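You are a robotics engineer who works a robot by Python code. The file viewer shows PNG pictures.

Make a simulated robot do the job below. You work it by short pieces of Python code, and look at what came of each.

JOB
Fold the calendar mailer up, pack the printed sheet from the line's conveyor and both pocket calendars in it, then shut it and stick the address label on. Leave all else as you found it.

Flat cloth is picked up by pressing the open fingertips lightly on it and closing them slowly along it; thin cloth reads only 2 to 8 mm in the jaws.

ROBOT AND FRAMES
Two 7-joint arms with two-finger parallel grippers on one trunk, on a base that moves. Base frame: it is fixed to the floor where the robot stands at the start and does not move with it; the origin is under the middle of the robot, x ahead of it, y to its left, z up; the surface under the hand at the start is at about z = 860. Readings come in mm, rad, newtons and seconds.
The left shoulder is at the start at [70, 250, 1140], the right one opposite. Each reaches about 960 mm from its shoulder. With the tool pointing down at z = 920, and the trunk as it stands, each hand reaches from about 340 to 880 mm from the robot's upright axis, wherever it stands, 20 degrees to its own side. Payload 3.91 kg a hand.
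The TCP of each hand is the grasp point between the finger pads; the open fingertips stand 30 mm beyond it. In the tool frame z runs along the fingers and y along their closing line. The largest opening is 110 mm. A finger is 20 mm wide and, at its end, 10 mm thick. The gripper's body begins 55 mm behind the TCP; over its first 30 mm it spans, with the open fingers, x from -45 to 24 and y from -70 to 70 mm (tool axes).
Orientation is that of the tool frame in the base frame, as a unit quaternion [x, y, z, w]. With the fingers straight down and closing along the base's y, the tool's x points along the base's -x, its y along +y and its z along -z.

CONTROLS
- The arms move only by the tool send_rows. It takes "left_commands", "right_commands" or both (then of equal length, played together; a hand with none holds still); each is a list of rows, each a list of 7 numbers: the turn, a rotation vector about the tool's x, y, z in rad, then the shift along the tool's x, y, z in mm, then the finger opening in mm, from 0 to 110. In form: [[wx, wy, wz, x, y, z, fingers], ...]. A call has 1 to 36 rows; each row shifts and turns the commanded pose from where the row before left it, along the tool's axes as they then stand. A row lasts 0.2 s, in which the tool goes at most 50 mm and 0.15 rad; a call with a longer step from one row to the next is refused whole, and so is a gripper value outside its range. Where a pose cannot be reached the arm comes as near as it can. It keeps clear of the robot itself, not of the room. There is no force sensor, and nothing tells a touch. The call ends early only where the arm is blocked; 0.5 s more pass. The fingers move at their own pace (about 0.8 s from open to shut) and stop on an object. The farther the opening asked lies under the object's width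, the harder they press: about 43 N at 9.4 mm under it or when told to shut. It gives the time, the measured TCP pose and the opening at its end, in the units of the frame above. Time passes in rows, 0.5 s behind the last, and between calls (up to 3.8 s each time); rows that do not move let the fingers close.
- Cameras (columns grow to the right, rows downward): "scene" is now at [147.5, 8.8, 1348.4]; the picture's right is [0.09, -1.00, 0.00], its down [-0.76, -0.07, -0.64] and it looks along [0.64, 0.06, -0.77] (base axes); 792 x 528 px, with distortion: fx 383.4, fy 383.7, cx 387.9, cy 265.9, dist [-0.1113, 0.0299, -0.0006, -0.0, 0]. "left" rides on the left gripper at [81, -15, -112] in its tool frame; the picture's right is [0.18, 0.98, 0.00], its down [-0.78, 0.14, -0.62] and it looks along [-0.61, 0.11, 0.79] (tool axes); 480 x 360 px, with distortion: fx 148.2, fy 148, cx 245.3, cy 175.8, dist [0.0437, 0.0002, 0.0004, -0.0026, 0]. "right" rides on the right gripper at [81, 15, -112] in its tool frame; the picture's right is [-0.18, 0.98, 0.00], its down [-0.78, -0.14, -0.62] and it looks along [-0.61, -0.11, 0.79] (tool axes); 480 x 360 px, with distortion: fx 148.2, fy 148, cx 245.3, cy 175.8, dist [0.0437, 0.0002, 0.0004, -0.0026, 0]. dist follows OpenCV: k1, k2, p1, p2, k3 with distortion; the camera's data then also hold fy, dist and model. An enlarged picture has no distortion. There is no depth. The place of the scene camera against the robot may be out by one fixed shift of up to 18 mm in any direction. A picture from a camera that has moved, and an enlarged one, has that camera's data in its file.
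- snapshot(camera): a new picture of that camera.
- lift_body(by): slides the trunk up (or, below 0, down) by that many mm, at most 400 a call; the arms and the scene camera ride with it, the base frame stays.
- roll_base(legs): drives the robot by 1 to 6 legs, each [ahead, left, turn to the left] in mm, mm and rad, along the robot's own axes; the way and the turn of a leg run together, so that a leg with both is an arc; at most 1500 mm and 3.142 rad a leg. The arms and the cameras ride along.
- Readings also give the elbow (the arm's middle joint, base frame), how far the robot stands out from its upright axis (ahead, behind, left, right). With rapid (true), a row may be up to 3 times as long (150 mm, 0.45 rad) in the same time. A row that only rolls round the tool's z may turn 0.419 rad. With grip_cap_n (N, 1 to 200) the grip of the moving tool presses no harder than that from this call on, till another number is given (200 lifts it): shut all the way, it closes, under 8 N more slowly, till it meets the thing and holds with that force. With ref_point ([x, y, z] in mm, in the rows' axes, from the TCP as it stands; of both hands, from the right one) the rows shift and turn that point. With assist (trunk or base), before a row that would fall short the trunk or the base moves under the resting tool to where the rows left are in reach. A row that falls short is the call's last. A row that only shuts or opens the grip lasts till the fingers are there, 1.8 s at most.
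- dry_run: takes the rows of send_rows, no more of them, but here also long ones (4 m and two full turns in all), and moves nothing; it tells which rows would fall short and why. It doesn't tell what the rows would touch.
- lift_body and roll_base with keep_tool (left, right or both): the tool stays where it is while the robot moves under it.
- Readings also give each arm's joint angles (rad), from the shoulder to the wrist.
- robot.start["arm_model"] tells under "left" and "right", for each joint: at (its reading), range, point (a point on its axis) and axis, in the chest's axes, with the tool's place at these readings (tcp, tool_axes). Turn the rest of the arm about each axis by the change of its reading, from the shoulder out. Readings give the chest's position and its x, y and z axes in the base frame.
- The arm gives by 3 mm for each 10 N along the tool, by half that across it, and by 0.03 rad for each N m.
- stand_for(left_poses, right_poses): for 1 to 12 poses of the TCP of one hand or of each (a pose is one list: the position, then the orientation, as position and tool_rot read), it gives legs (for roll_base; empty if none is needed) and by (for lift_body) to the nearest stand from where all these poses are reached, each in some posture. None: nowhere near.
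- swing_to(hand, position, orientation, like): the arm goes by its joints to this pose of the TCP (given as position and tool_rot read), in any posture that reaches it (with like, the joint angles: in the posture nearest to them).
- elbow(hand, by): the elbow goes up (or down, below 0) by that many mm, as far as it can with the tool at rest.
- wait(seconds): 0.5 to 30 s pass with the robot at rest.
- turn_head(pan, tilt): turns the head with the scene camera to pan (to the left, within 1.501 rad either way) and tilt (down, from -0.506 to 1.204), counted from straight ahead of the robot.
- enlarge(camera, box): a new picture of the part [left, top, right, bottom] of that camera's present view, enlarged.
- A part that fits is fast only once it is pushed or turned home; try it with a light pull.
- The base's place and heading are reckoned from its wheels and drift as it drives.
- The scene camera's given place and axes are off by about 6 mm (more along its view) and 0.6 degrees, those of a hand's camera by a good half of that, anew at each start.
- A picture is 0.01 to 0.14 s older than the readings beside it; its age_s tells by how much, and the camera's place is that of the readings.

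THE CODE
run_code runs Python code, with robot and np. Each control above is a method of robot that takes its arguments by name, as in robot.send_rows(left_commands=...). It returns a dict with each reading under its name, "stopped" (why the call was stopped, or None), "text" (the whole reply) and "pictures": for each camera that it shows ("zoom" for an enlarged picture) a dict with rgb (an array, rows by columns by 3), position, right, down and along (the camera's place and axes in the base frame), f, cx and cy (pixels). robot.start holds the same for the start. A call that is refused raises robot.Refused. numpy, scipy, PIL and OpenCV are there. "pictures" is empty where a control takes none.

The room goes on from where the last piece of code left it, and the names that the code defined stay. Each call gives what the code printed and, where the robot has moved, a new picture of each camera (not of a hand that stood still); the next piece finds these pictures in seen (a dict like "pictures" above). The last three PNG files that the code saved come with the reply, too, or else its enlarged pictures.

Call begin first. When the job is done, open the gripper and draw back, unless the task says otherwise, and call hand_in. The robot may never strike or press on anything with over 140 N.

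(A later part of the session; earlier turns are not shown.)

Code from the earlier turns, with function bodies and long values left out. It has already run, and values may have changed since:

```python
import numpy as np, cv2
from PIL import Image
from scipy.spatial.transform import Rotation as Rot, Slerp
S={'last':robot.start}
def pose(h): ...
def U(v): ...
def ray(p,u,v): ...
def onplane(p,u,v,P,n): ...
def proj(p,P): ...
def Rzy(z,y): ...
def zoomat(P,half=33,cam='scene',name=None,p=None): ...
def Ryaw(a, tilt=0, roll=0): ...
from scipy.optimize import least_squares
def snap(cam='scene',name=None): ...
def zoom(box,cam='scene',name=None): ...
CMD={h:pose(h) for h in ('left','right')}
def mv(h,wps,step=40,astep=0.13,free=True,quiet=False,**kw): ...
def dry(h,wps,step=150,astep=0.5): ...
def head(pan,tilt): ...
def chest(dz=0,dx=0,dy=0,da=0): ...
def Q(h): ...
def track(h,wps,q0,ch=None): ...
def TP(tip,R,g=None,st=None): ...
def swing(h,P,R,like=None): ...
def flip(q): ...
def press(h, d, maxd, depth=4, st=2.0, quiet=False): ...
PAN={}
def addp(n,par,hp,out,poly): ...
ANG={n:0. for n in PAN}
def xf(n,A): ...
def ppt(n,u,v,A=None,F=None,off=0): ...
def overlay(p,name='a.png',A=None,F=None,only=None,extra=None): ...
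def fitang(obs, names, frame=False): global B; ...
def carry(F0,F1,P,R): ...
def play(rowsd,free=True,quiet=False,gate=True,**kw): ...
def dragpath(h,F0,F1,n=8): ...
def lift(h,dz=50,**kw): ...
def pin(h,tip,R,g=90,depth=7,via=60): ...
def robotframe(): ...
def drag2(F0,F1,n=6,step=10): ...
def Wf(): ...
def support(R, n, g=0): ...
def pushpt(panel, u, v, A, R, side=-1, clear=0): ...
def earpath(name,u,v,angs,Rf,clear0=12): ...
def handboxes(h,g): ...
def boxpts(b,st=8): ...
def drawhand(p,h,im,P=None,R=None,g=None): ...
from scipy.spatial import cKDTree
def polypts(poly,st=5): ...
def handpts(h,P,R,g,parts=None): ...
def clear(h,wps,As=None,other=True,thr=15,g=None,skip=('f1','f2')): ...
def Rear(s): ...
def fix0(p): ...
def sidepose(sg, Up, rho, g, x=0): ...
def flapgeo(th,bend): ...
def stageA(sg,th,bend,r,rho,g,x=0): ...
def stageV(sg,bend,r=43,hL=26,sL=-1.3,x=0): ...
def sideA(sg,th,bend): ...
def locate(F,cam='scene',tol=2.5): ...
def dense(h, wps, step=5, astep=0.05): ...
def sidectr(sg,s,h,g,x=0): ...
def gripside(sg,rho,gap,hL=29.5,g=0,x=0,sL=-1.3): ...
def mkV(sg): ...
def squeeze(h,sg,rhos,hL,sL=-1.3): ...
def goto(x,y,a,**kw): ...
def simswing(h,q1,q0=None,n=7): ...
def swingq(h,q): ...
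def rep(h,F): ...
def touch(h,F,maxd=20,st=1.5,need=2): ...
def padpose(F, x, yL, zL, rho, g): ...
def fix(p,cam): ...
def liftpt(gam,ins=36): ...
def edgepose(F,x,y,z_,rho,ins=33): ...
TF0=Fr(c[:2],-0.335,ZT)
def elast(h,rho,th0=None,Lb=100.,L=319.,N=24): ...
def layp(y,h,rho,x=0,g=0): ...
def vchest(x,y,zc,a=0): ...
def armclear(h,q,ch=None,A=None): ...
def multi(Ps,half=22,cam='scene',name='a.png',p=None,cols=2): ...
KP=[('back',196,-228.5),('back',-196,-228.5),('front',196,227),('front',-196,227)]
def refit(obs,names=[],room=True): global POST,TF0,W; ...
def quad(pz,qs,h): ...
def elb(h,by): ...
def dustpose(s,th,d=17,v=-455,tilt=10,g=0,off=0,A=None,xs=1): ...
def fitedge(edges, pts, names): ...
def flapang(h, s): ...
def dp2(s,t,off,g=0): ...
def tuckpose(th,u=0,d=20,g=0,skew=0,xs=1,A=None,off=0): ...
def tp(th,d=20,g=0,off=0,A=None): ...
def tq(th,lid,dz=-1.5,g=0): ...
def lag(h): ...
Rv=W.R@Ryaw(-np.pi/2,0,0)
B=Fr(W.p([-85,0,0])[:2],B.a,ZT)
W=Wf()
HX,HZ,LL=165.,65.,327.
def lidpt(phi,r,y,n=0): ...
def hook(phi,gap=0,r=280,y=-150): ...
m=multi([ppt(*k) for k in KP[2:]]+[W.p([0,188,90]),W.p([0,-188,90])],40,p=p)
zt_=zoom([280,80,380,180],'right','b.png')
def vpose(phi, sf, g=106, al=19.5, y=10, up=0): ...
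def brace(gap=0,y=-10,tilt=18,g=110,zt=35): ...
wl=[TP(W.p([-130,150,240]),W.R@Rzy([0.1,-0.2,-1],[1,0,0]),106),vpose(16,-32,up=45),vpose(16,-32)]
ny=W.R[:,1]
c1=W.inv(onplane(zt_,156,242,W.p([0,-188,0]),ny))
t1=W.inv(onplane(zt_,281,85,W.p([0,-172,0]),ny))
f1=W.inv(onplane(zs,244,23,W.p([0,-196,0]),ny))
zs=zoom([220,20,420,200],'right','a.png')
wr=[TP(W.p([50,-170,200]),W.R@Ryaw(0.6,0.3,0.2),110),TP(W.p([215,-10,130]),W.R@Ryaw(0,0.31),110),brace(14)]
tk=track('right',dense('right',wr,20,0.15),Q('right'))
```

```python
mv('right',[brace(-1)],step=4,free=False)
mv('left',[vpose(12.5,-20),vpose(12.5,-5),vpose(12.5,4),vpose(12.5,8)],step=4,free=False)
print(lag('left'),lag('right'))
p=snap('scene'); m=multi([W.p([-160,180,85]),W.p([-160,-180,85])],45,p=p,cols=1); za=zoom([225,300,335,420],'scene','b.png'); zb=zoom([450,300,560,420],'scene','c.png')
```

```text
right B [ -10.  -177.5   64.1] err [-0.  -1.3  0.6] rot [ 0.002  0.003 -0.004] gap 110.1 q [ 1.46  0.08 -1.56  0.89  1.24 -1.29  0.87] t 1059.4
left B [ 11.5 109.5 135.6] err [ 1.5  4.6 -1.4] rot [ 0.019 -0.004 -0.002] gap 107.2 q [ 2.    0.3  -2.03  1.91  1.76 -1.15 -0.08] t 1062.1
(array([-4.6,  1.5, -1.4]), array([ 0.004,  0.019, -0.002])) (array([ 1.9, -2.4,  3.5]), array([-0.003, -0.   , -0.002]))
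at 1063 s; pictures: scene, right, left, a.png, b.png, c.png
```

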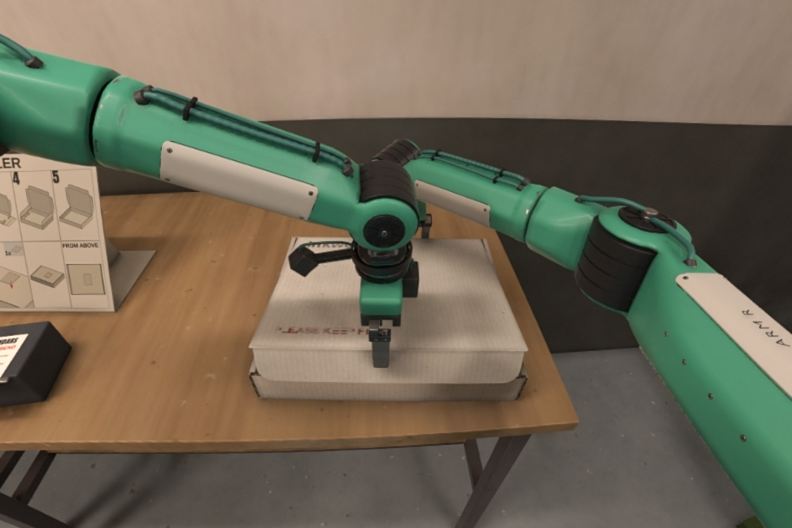

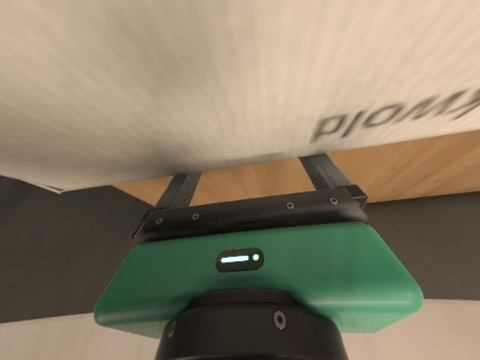

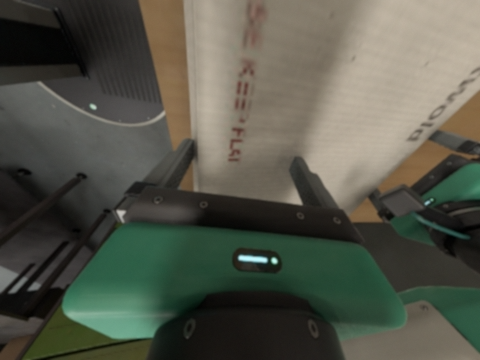

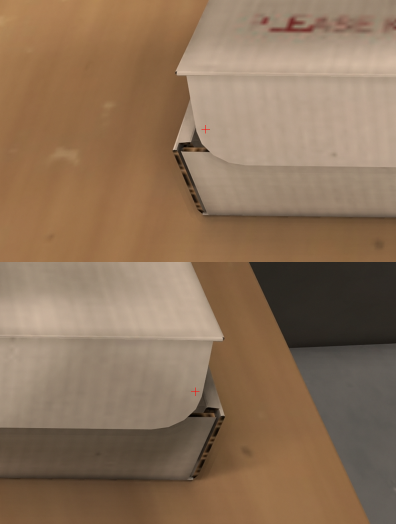

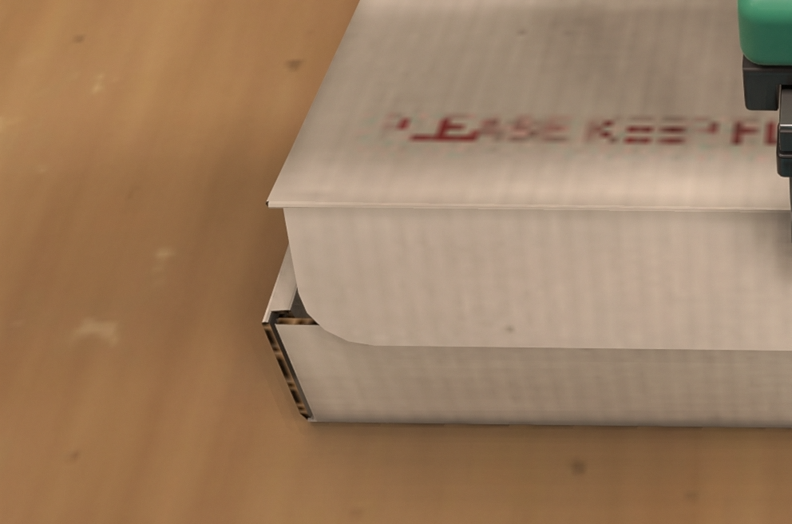

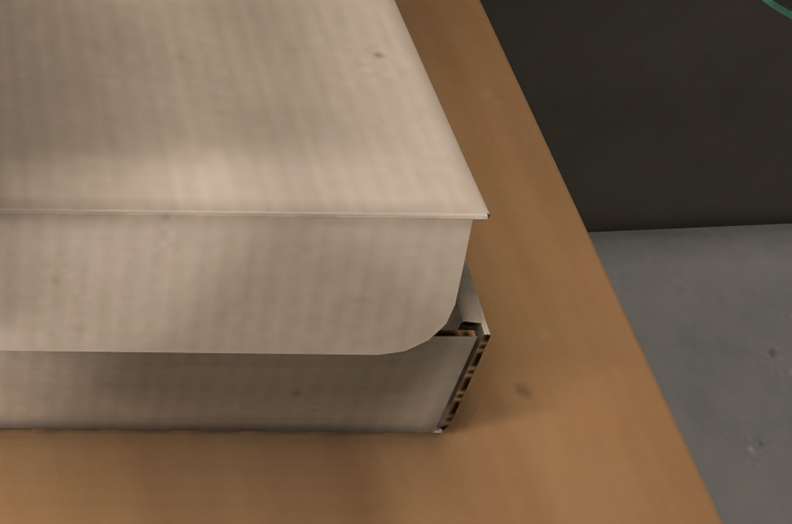

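```python
Bkeep=B
refit([(za,274,321)+KP[2],(zb,476,334)+KP[3],(za,311,419,'front',198,165),(zb,441,431,'front',-198,165)],[],room=False)
def tipfit(za,zb,cl,cr,el,er):
    E=('tuck',(160,-610),(-160,-610))
    fitedge([(za,)+el+E,(zb,)+er+E],[(za,)+cl+('lid',188,-556),(zb,)+cr+('lid',-188,-556)],['lid','tuck'])
# lid panel is 2.5 longer than first modelled
print(PAN['lid'],PAN['tuck'])
def sidefit(za,zb,cl,cr,el,er,TLn=57.5):
    def f(x):
        ph,th=x; o=[]
        for p_,q,y in ((za,cl,188),(zb,cr,-188)):
            P=W.p(lidpt(ph,LL+1,y)); o+=list((proj(p_,P)[0]-q)/p_['f']*np.linalg.norm(P-p_['position']))
        P=W.p(lidpt(ph,LL+TLn*np.cos(np.radians(th))+1.3,0,TLn*np.sin(np.radians(th))))
        for p_,q in ((za,el),(zb,er)):
            oo,d=ray(p_,*q); o.append(np.dot(P-oo,U(np.cross(d,W.R[:,1]))))
        return np.array(o)
    s=least_squares(f,[10,90]); ph,th=s.x
    print('phi %.1f theta %.1f'%(ph,th),'tip',lidpt(ph,LL+TLn*np.cos(np.radians(th))+1.3,0,TLn*np.sin(np.radians(th))).round(1),'res',s.fun.round(1)); return ph,th
sidefit(za,zb,(267,204),(489,215),(500,347),(250,353))
P,R=pose('left'); g=S['last']['left_finger_gap']; print('front fingertip',W.inv(P+30*R[:,2]-g/2*R[:,1]).round(1),'rear',W.inv(P+30*R[:,2]+g/2*R[:,1]).round(1))
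zl=zoom([150,0,270,200],'left','a.png')
```

```text
frame moved [-0.3 -5.9] -0.0049
{} res [ 1.5  0.5 -0.6  0.5  0.3  0.1 -1.2  0.1]
('back', array([   0. , -228.5,    0. ]), array([ 0., -1.,  0.]), array([[-188. , -228.5,    0. ],
       [ 188. , -228.5,    0. ],
       [ 188. , -553. ,    0. ],
       [-188. , -553. ,    0. ]])) ('lid', array([   0., -553.,    0.]), array([ 0., -1.,  0.]), array([[-183., -553.,    0.],
       [ 183., -553.,    0.],
       [ 183., -590.,    0.],
       [ 176., -604.,    0.],
       [ 160., -610.,    0.],
       [-160., -610.,    0.],
       [-176., -604.,    0.],
       [-183., -590.,    0.]]))
phi 9.7 theta 84.1 tip [-174.1    0.    65. ] res [ 0.3 -0.5 -0.4  0.3  0.2 -0.2]
front fingertip [-165.7   11.2  100.2] rear [-59.1  11.5 111.3]
at 1063 s; pictures: a.png
```

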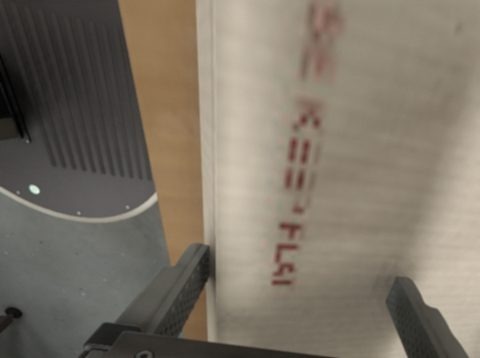

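```python
P,R=CMD['left']
mv('left',[(P+W.d([1.5,0,12]),R,106)],step=3,free=False); print(lag('left'),lag('right'))
P,R=CMD['left']
mv('left',[(P+W.d([7,0,0]),R,106)],step=2,free=False); print(lag('left'),lag('right'))
za=zoom([225,300,335,420],'scene','b.png'); zb=zoom([450,300,560,420],'scene','c.png'); zl=zoom([150,0,270,200],'left','a.png')
```

```text
left B [ 11.1 112.3 149.1] err [1.3 3.  0.1] rot [ 0.019 -0.004 -0.002] gap 107.2 q [ 2.02  0.3  -2.02  1.9   1.78 -1.16 -0.09] t 1064.6
(array([-3. ,  1.3,  0.1]), array([ 0.004,  0.019, -0.002])) (array([ 2. , -2.4,  3.6]), array([-0.001,  0.002, -0.002]))
left B [ 11.7 107.8 148.5] err [ 2.   5.5 -0.5] rot [ 0.024 -0.003 -0.002] gap 107.7 q [ 2.01  0.31 -2.02  1.88  1.79 -1.16 -0.12] t 1065.7
(array([-5.5,  2. , -0.5]), array([ 0.003,  0.024, -0.002])) (array([ 3.6, -1.8,  4. ]), array([ 0.002, -0.003, -0.004]))
at 1066 s; pictures: scene, left, b.png, c.png, a.png
```

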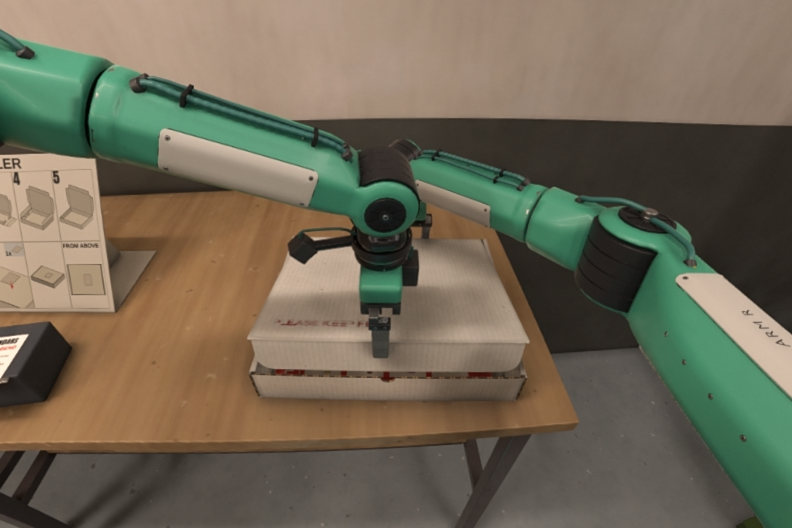

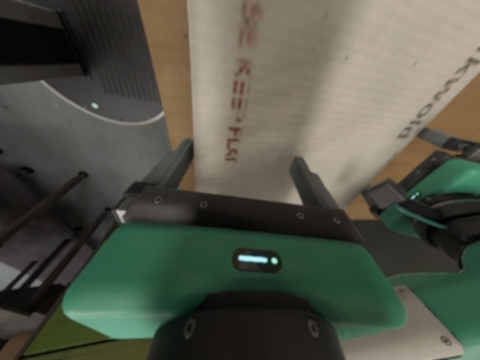

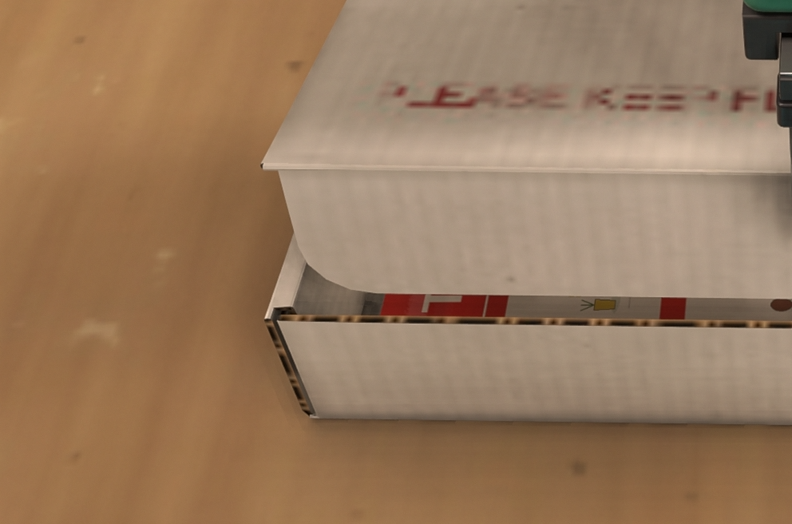

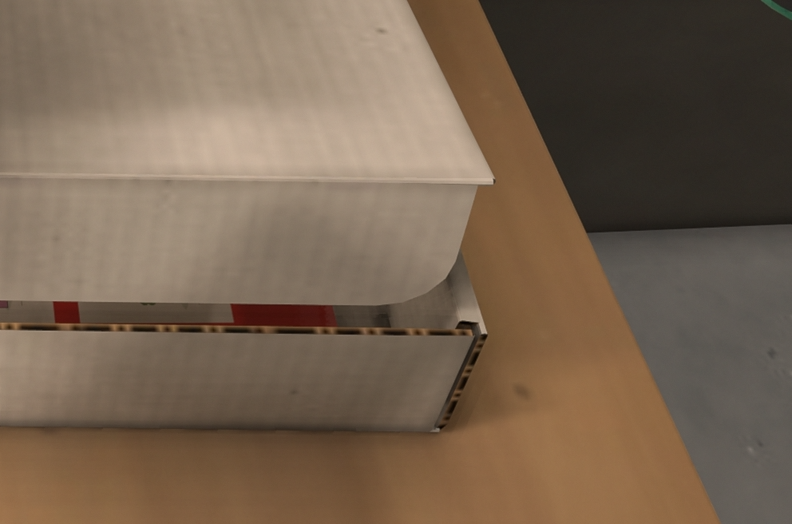

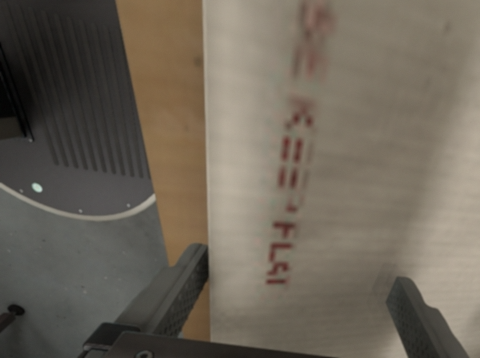

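```python
refit([(za,277,318)+KP[2],(zb,474,333)+KP[3],(za,313,416,'front',198,165),(zb,440,430,'front',-198,165)],[],room=False)
sidefit(za,zb,(261,165),(495,181),(500,295),(250,302))
P,R=pose('left'); g=S['last']['left_finger_gap']; print('front fingertip',W.inv(P+30*R[:,2]-g/2*R[:,1]).round(1),'rear',W.inv(P+30*R[:,2]+g/2*R[:,1]).round(1))
```

```text
frame moved [-0.4 -1.1] -0.0018
{} res [ 1.3  0.5 -0.3  0.4  0.3  0.  -1.3  0. ]
phi 12.2 theta 94.8 tip [-163.3    0.    77.4] res [ 0.5  0.   0.1 -0.1  0.3 -0.3]
front fingertip [-159.6   11.8  113.4] rear [-52.5  12.2 123.9]
at 1066 s; pictures: none, as the robot has not moved
```

```python
P,R=CMD['left']
mv('left',[(P+W.d([3.5,0,-0.7]),R,106)],step=2,free=False); print(lag('left'),lag('right'))
def lidrot(w,dphi):
    H=W.p([HX,0,HZ]); M=Rot.from_rotvec(W.R[:,1]*np.radians(dphi)).as_matrix()
    return (H+M@(w[0]-H),M@w[1],106)
w0=CMD['left']; print(W.inv(lidrot(w0,-2)[0])-W.inv(w0[0]))
mv('left',[lidrot(w0,-a) for a in (0.6,1.2,1.8)],free=False); print(lag('left'),lag('right'))
za=zoom([225,300,335,420],'scene','b.png'); zb=zoom([450,300,560,420],'scene','c.png')
```

```text
left B [ 11.  105.9 148.3] err [ 1.1  5.9 -0. ] rot [ 0.028 -0.005 -0.005] gap 107.6 q [ 2.    0.3  -2.02  1.87  1.79 -1.17 -0.13] t 1066.5
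(array([-5.9,  1.1, -0. ]), array([ 0.005,  0.028, -0.005])) (array([ 3.9, -1.8,  4.5]), array([ 0.   , -0.004, -0.006]))
[-2.746 -0.    -9.298]
left B [ 10.6 107.5 139.4] err [ 0.6  5.1 -0.5] rot [ 0.025  0.    -0.007] gap 107.6 q [ 2.    0.3  -2.03  1.9   1.74 -1.14 -0.08] t 1067.4
(array([-5.1,  0.6, -0.5]), array([-0.   ,  0.025, -0.007])) (array([ 2.9, -2.1,  4.9]), array([-0.002, -0.002, -0.006]))
at 1067 s; pictures: scene, left, b.png, c.png
```

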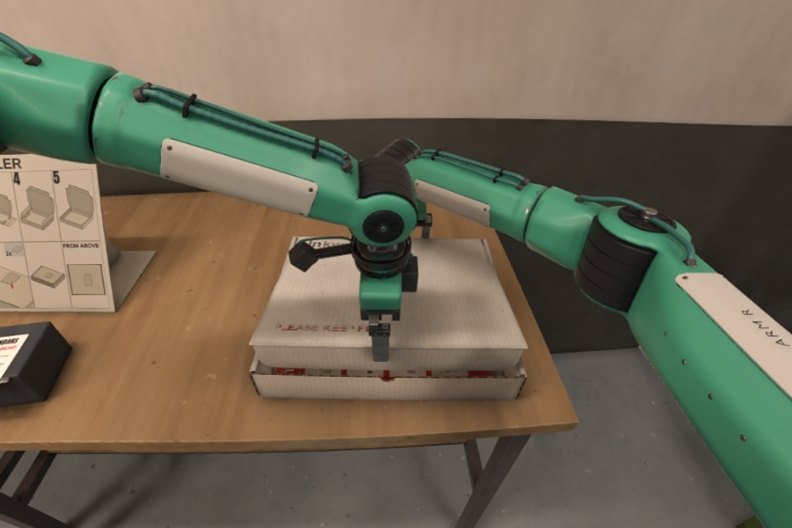

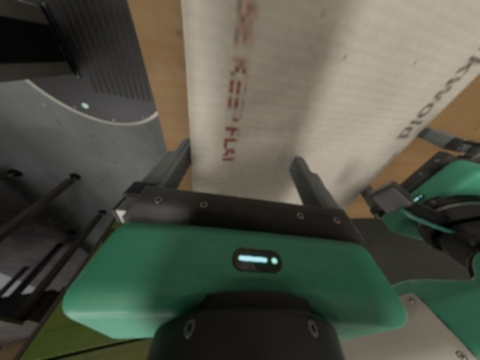

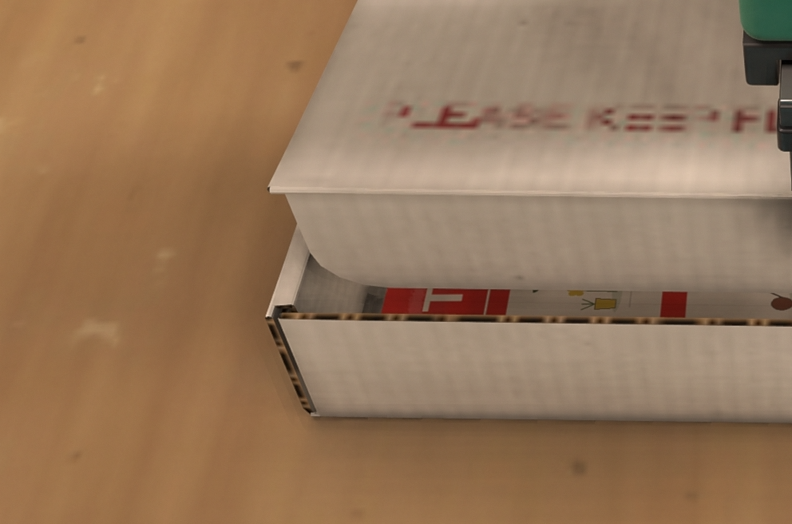

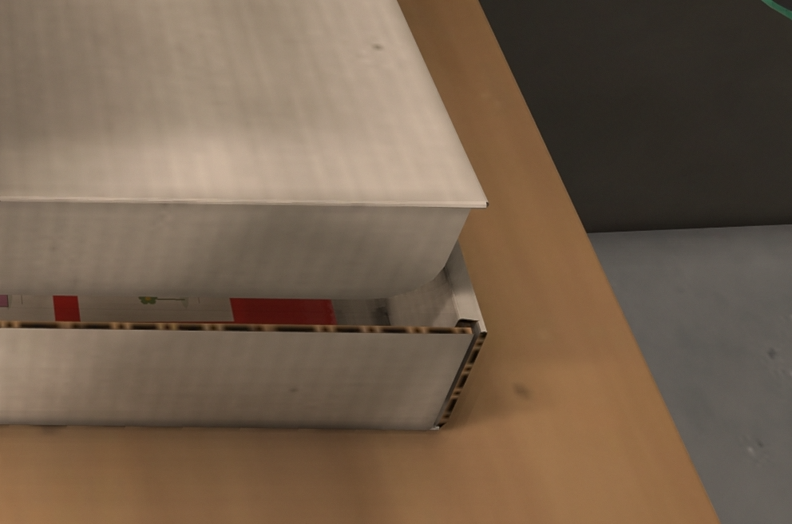

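```python
sidefit(za,zb,(268,189),(488,204),(500,288),(250,297))
w0=CMD['left']; w0=(w0[0]+W.d([-1.2,0,0]),w0[1])
mv('left',[lidrot(w0,-a) for a in (0.8,1.6,2.4,3.2,4.0,4.6)],free=False); print(lag('left'),lag('right'))
P,R=pose('left'); g=S['last']['left_finger_gap']; print('front fingertip',W.inv(P+30*R[:,2]-g/2*R[:,1]).round(1),'rear',W.inv(P+30*R[:,2]+g/2*R[:,1]).round(1))
P,R=CMD['left']; mv('left',[(P+W.d([-22,0,2]),R,106)],step=3,free=False); print(lag('left'),lag('right'))
za=zoom([225,300,335,420],'scene','b.png'); zb=zoom([450,300,560,420],'scene','c.png')
```

```text
phi 10.5 theta 104.0 tip [-154.3    0.    67.4] res [-0.1 -0.   0.2  0.1 -0.   0. ]
left B [ 10.5 114.4 116.8] err [ 0.6  5.6 -1.4] rot [ 0.025 -0.    -0.004] gap 107.4 q [ 2.    0.28 -2.09  1.96  1.6  -1.07  0.04] t 1068.9
(array([-5.6,  0.6, -1.4]), array([ 0.   ,  0.025, -0.004])) (array([ 3. , -2.1,  5. ]), array([-0.002, -0.002, -0.006]))
front fingertip [-160.7   10.4   76.3] rear [-55.6  10.7  98.6]
left B [ 10.2 131.7 119.6] err [ 0.2  0.9 -0.6] rot [ 0.004 -0.    -0.003] gap 105.9 q [ 2.02  0.28 -2.08  2.02  1.57 -1.08  0.12] t 1071.5
(array([-0.9,  0.2, -0.6]), array([ 0.   ,  0.004, -0.003])) (array([ 2.8, -2.3,  5.1]), array([ 0.001, -0.001, -0.002]))
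at 1072 s; pictures: scene, left, b.png, c.png
```

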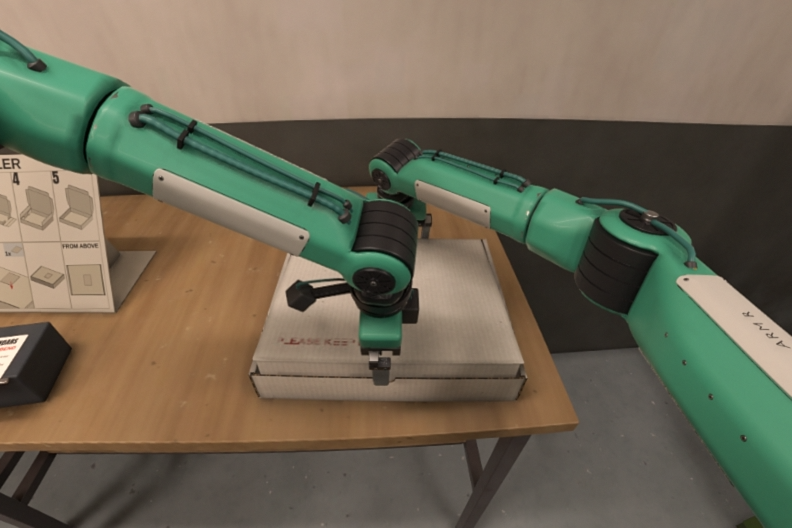

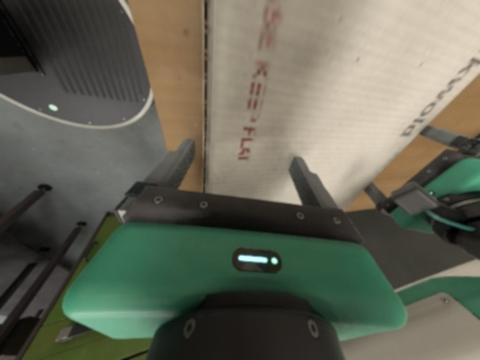

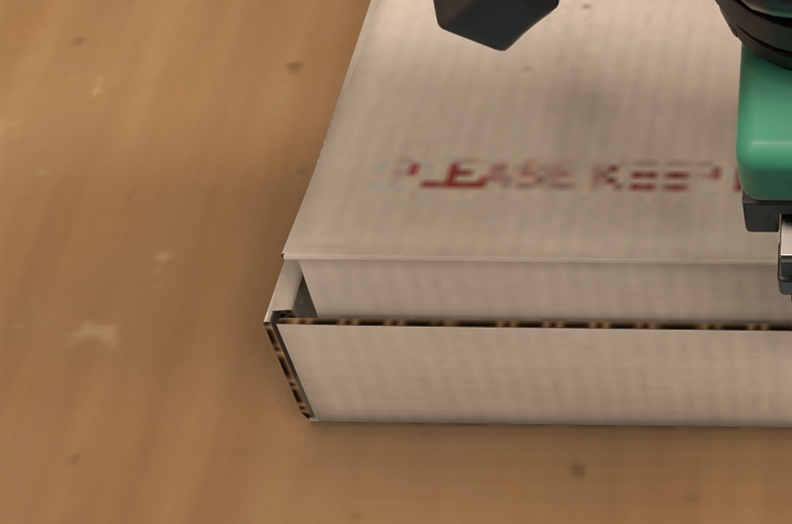

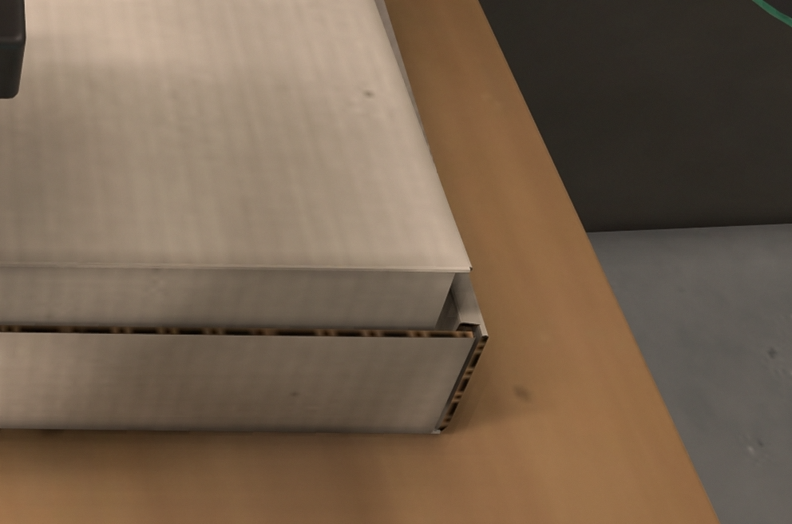

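```python
P,R=CMD['right']; mv('right',[(P+W.d([6,0,5]),R,110),(P+W.d([22,0,10]),R,110)],step=4,free=False); print(lag('right'))
mv('right',[TP(W.p([200,-10,140]),R,110),TP(W.p([60,-220,200]),W.R@Ryaw(0.5,0.3,0.2),60),TP(W.p([-100,-270,150]),W.R@Rzy([0.15,0.75,-0.6],[-1,0,0]),60)],step=25)
P,R=CMD['left']; mv('left',[(P+[0,0,45],R,106),TP(W.p([-143,0,125]),Rv,0)],step=15)
za=zoom([225,300,335,420],'scene','b.png'); zb=zoom([450,300,560,420],'scene','c.png'); zr=zoom([100,0,400,225],'right','a.png')
```

```text
right B [  -7.9 -192.    73.4] err [ 0.3 -0.8 -0.1] rot [0.004 0.002 0.002] gap 110.0 q [ 1.46  0.01 -1.52  0.74  1.24 -1.29  0.76] t 1073.2
(array([ 0.8,  0.3, -0.1]), array([-0.002,  0.004,  0.002]))
right B [-294.8  105.4  166.2] err [-1.7  0.8 -2.3] rot [ 0.001 -0.001 -0.005] gap 60.1 q [ 0.98  1.31 -1.    1.98  2.12 -0.99 -1.06] t 1079.0
left B [ -0.4 141.8 154.3] err [-0.4 -1.2 -0.7] rot [ 0.006 -0.002 -0.001] gap 0.0 q [ 1.99  0.3  -1.98  1.91  1.88 -1.19 -0.1 ] t 1081.2
at 1081 s; pictures: scene, right, left, b.png, c.png, a.png
```

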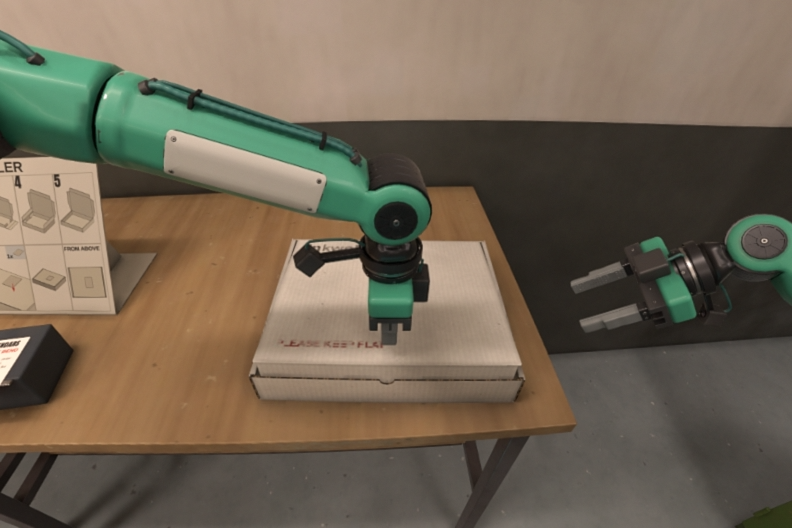

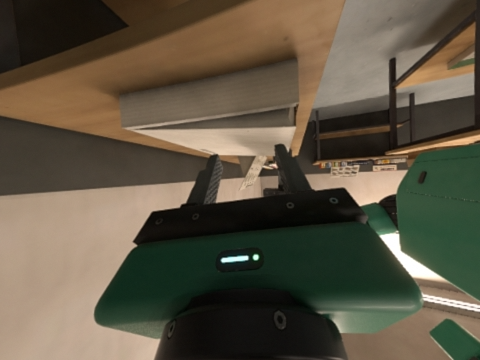

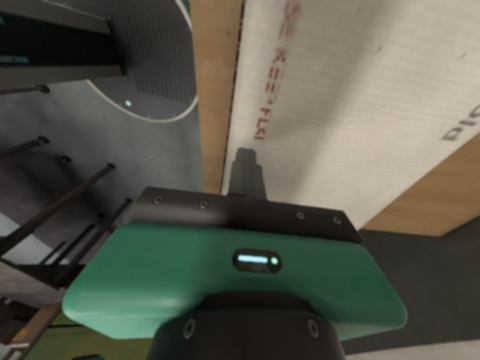

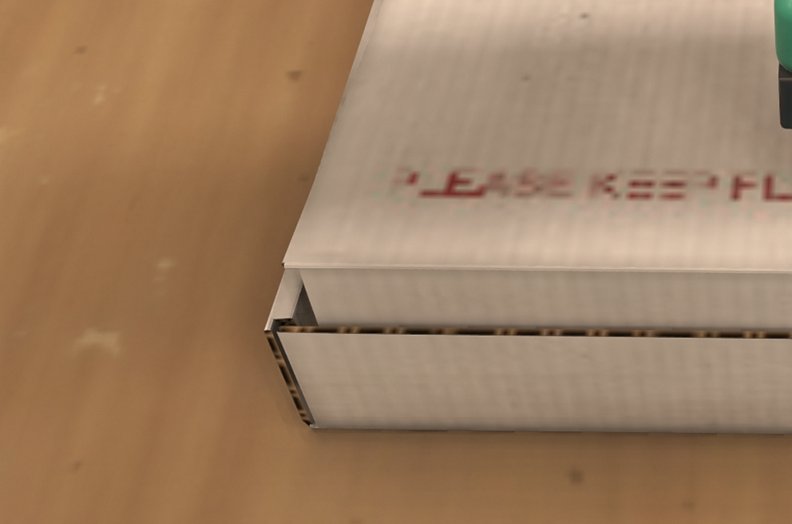

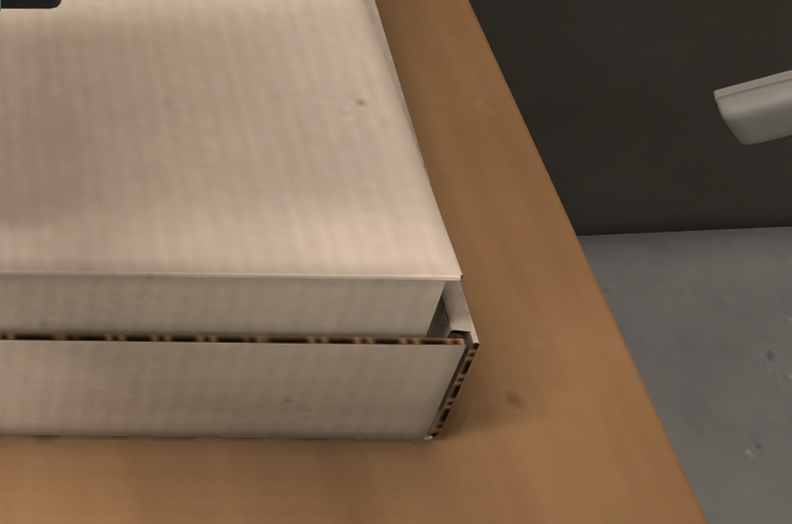

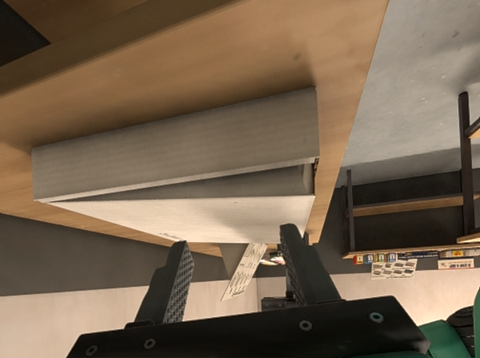

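```python
mv('left',[TP(W.p([-143,0,100]),Rv,0)],step=12,quiet=True)
mv('left',[TP(W.p([-144.5,0,72]),Rv,0)],step=4,free=False,quiet=True); rep('left',W)
for zz in (70,68,66,64,62):
    mv('left',[TP(W.p([-144.5,0,zz]),Rv,0)],free=False,quiet=True); rep('left',W)
    if lag('left')[0][2]>4.5: break
za=zoom([225,300,335,420],'scene','b.png'); zb=zoom([450,300,560,420],'scene','c.png'); zr=zoom([100,20,340,200],'right','a.png')
```

```text
left tip [-144.7    1.3   71.2] err [-0.2  1.5 -0.8] gap 0.0 q [ 1.92  0.28 -2.05  1.92  1.78 -1.11 -0.05]
left tip [-145.1    1.3   71.3] err [-0.6  1.4  1.3] gap 0.0 q [ 1.92  0.28 -2.05  1.92  1.78 -1.11 -0.05]
left tip [-145.2    1.1   68.2] err [-0.7  1.2  0.2] gap 0.0 q [ 1.92  0.28 -2.05  1.92  1.77 -1.11 -0.05]
left tip [-145.6    1.5   66.5] err [-1.1  1.6  0.5] gap 0.0 q [ 1.91  0.28 -2.05  1.92  1.77 -1.1  -0.04]
left tip [-146.8    1.3   64.8] err [-2.3  1.4  0.8] gap 0.0 q [ 1.91  0.28 -2.05  1.92  1.76 -1.1  -0.04]
left tip [-146.7    1.4   62.3] err [-2.2  1.4  0.3] gap 0.0 q [ 1.91  0.28 -2.06  1.92  1.76 -1.1  -0.04]
at 1087 s; pictures: scene, left, b.png, c.png, a.png
```

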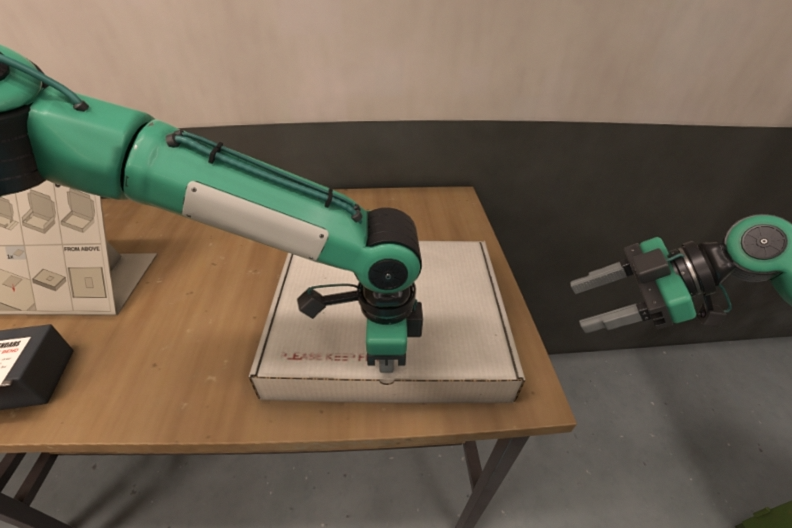

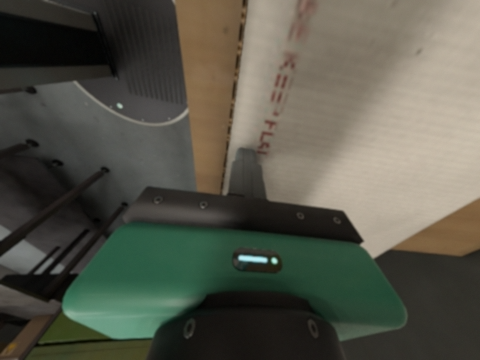

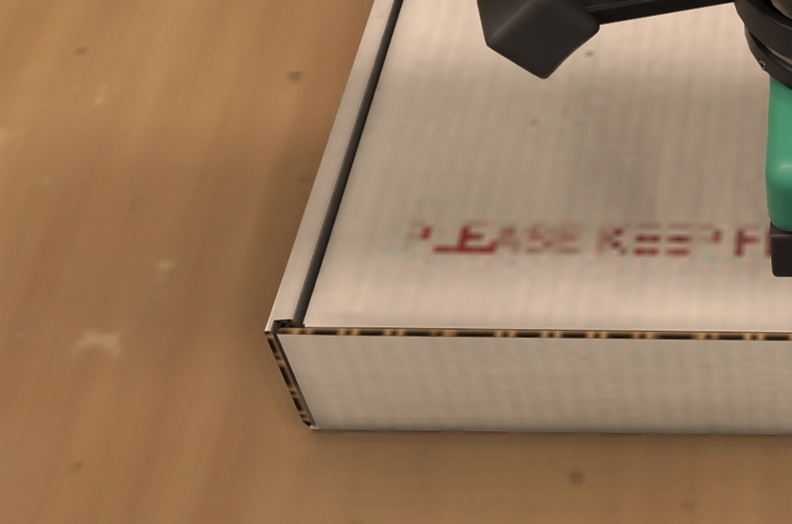

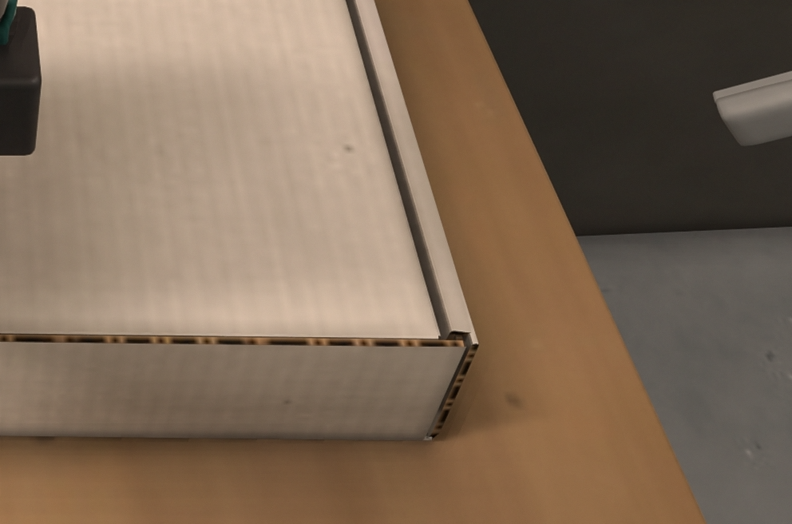

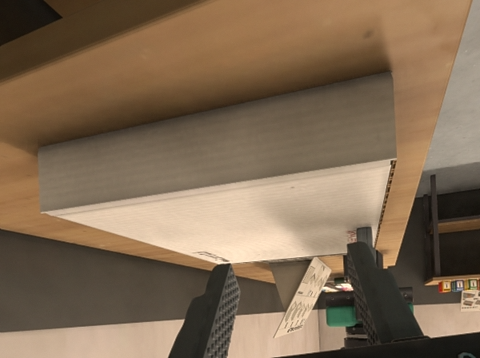

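```python
for zz in (60.5,59,57.5):
    mv('left',[TP(W.p([-144.5,0,zz]),Rv,0)],free=False,quiet=True); rep('left',W)
    if lag('left')[0][2]>2.2: break
robot.wait(seconds=15)
mv('left',[TP(W.p([-145,0,80]),Rv,0)],step=6,free=False,quiet=True)
mv('left',[TP(W.p([-140,60,160]),Rv,0),TP(W.p([-120,330,200]),W.R@Ryaw(-0.3,0.2),80)],step=30)
zr0=zoom([100,20,340,200],'right'); robot.wait(seconds=10)
za=zoom([220,220,560,420],'scene','b.png'); zr=zoom([100,20,340,200],'right','a.png')
```

```text
left tip [-146.5    2.3   61.1] err [-2.   2.4  0.6] gap 0.0 q [ 1.9   0.27 -2.06  1.92  1.76 -1.1  -0.04]
left tip [-146.4    2.3   61. ] err [-2.   2.4  2. ] gap 0.0 q [ 1.9   0.27 -2.06  1.92  1.75 -1.1  -0.04]
left tip [-146.4    2.2   60.9] err [-2.1  2.4  3.4] gap 0.0 q [ 1.91  0.27 -2.07  1.92  1.76 -1.09 -0.04]
left B [332.9 125.5 227.2] err [ 1.1 -0.2 -2.2] rot [-0.005  0.     0.001] gap 80.2 q [ 2.29  1.18 -2.14  2.1   1.74 -1.36  0.55] t 1109.3
at 1119 s; pictures: scene, left, b.png, a.png
```

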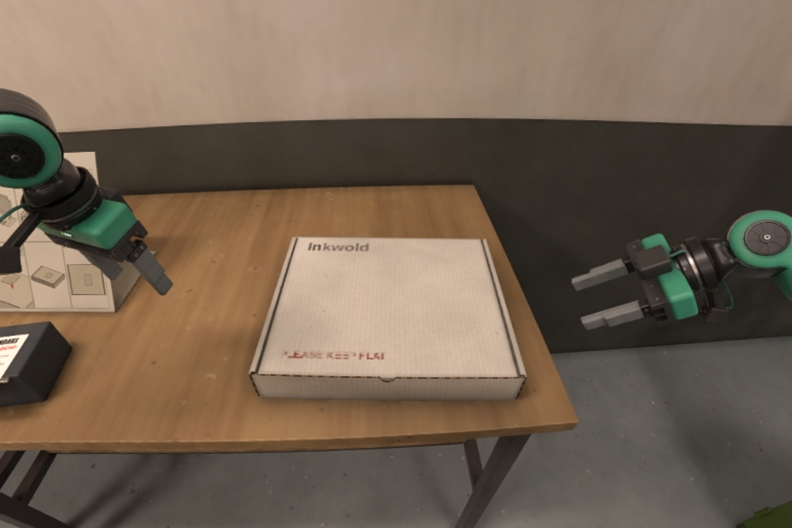

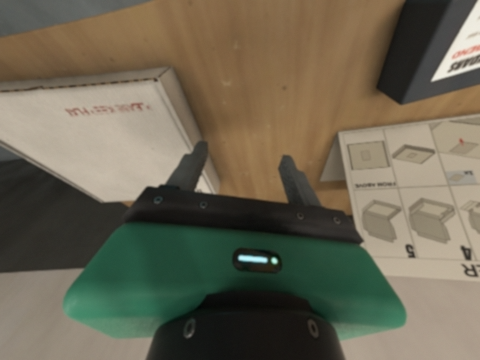

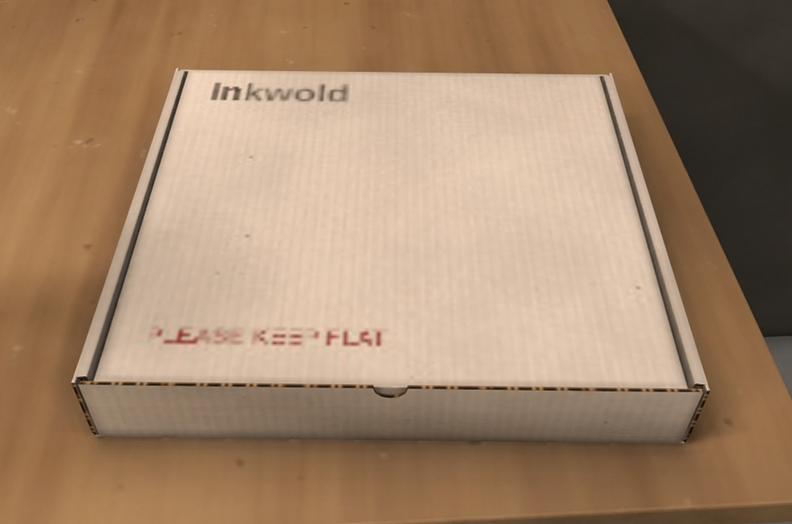

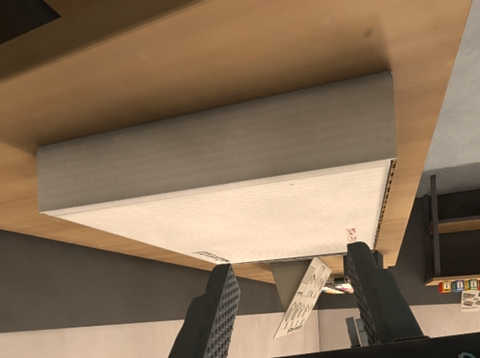

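```python
refit([(za,83,383)+KP[2],(za,700,390)+KP[3],(za,98,436,'front',198,165),(za,683,443,'front',-198,165)],[],room=False)
head(0.9,0.7)
mv('left',[TP(W.p([-100,380,330]),W.R@Ryaw(0,0.3),80)],step=30)
p=snap('scene'); z1=zoomat(TF0.p([110,905,70]),70,'scene','a.png',p); z2=zoomat(TF0.p([295,900,70]),55,'scene','b.png',p)
```

```text
frame moved [-0.2 -0. ] 0.002
{} res [-1.9  0.1  1.7  0.2  0.2 -0.6  0.  -0.7]
left B [380.4 108.9 360.3] err [0.4 0.1 1.6] rot [ 0.006  0.002 -0.003] gap 80.2 q [ 2.48  1.18 -2.05  1.94  1.81 -1.57  0.7 ] t 1122.4
at 1122 s; pictures: scene, left, a.png, b.png
```

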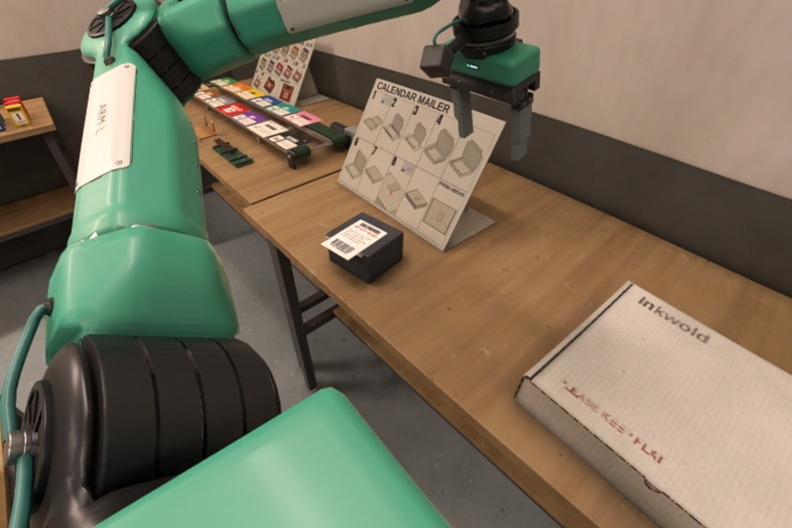

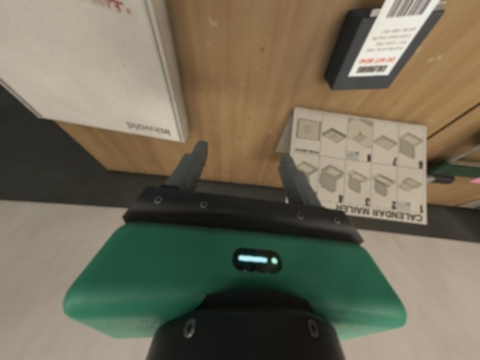

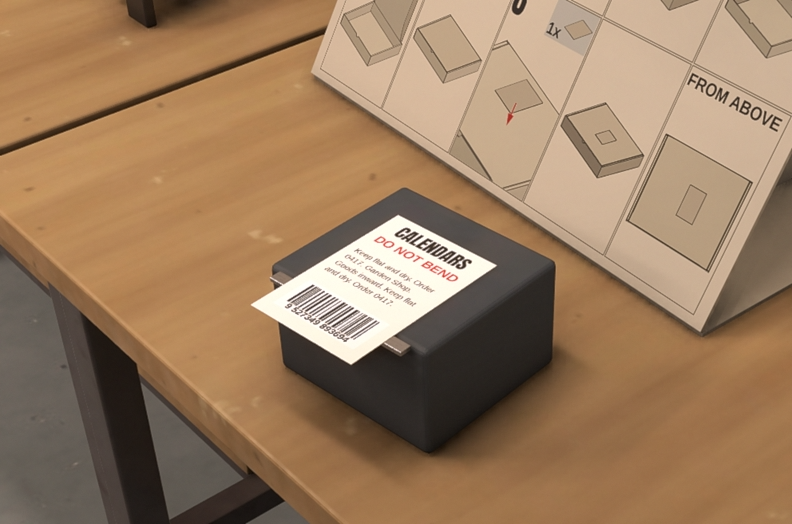

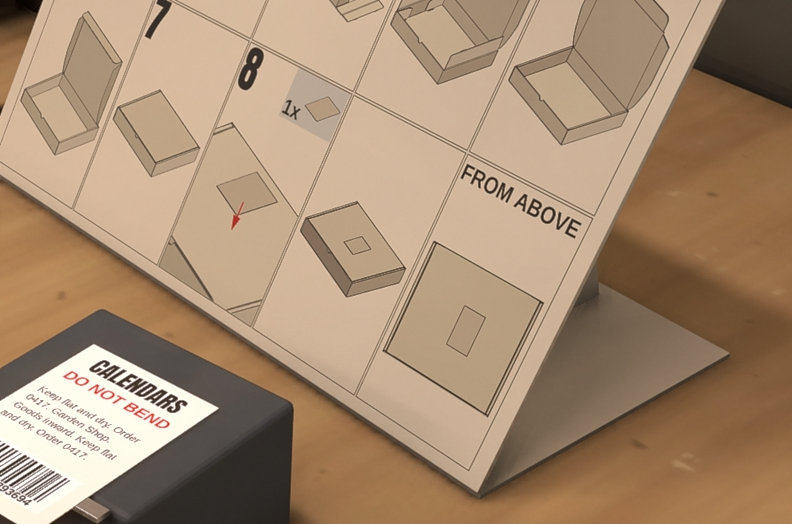

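```python
zb_=zoomat(TF0.p([300,860,70]),22,'scene','b.png',p)
Hm=cv2.getPerspectiveTransform(np.float32([(435,242),(544,302),(488,415),(384,351)]),np.float32([(166,200),(166,-200),(-166,-200),(-166,200)]))
print(cv2.perspectiveTransform(np.float32([[(465,306),(485,317),(467,357),(447,345)]]),Hm).round(0))
wps=[TP(TF0.p([120,800,260]),TF0.R@Ryaw(0.1,0.2),80),TP(TF0.p([120,890,190]),TF0.R@Ryaw(0.13,0.15),80)]
dd=dense('left',wps,30,0.15); clear('left',dd,thr=70,skip=())
tk=track('left',dd,Q('left')); ac=[armclear('left',q) for q,*_ in tk]; print({k:min(a[k] for a in ac) for k in ac[0]},tk[-1][0].round(2))
dry('left',wps)
```

```text
[[[ 55.  19.]
  [ 56. -55.]
  [-61. -59.]
  [-61.  17.]]]
left clear: {}
{'board': 292, 'printer': 251, 'lid': 372, 'table': 253} [ 2.4   1.55 -2.2   1.72  1.56 -1.63  0.35]
left 3 rows: every row is in reach
at 1122 s; pictures: scene, b.png
```

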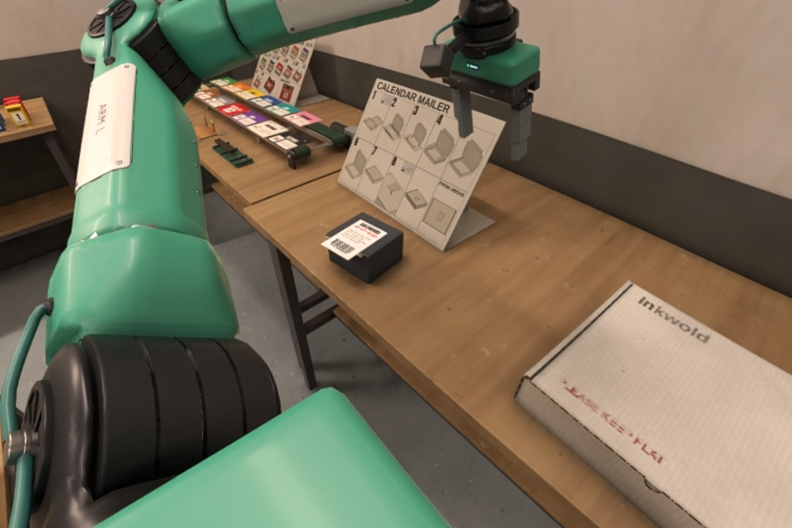

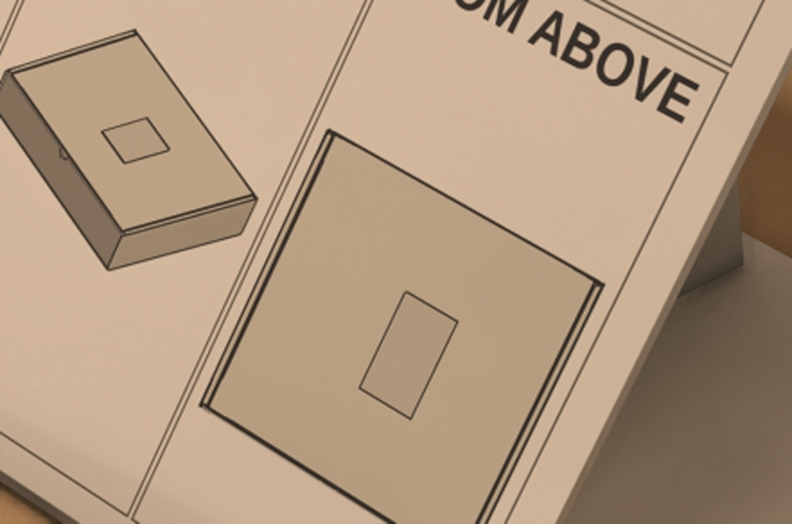

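```python
z3=zoomat(TF0.p([292,853,55]),26,'scene','b.png',p)
im=np.ascontiguousarray(z3['rgb']).astype(np.uint8); print(im.shape)
```

```text
(524, 792, 3)
at 1122 s; pictures: b.png
```

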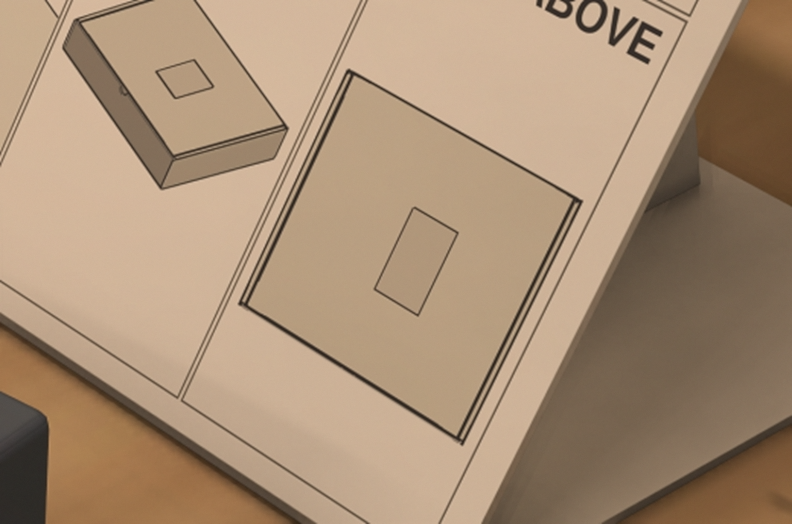

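```python
Hm=cv2.getPerspectiveTransform(np.float32([(348,69),(582,201),(462,445),(239,304)]),np.float32([(166,200),(166,-200),(-166,-200),(-166,200)]))
q=cv2.perspectiveTransform(np.float32([[(414,207),(458,232),(418,315),(374,289)]]),Hm)[0]; print(q.round(0),q.mean(0))
H2=cv2.getPerspectiveTransform(np.float32([(135,30),(257,199),(123,235),(8,71)]),np.float32([(166,200),(166,-200),(-166,-200),(-166,200)]))
q=cv2.perspectiveTransform(np.float32([[(148,118),(170,150),(125,163),(102,131)]]),H2)[0]; print(q.round(0),q.mean(0))
mv('left',wps,step=30)
l=snap('left'); zl=zoomat(TF0.p([100,905,75]),75,'left',None,l); Image.fromarray(zl['rgb']).resize((960,720),Image.LANCZOS).save('a.png')
p=snap('scene'); z1=zoomat(TF0.p([100,900,70]),36,'scene','b.png',p)
```

```text
[[ 57.  17.]
 [ 58. -58.]
 [-56. -58.]
 [-57.  19.]] [  0.515 -19.974]
[[ 62.  19.]
 [ 61. -57.]
 [-53. -57.]
 [-54.  20.]] [  4.025 -18.705]
left B [606.8 147.9 217.5] err [-1.5  0.4 -2.2] rot [-0.005  0.001 -0.   ] gap 80.2 q [ 2.32  1.57 -2.11  1.74  1.55 -1.63  0.36] t 1125.1
at 1125 s; pictures: scene, left, a.png, b.png
```

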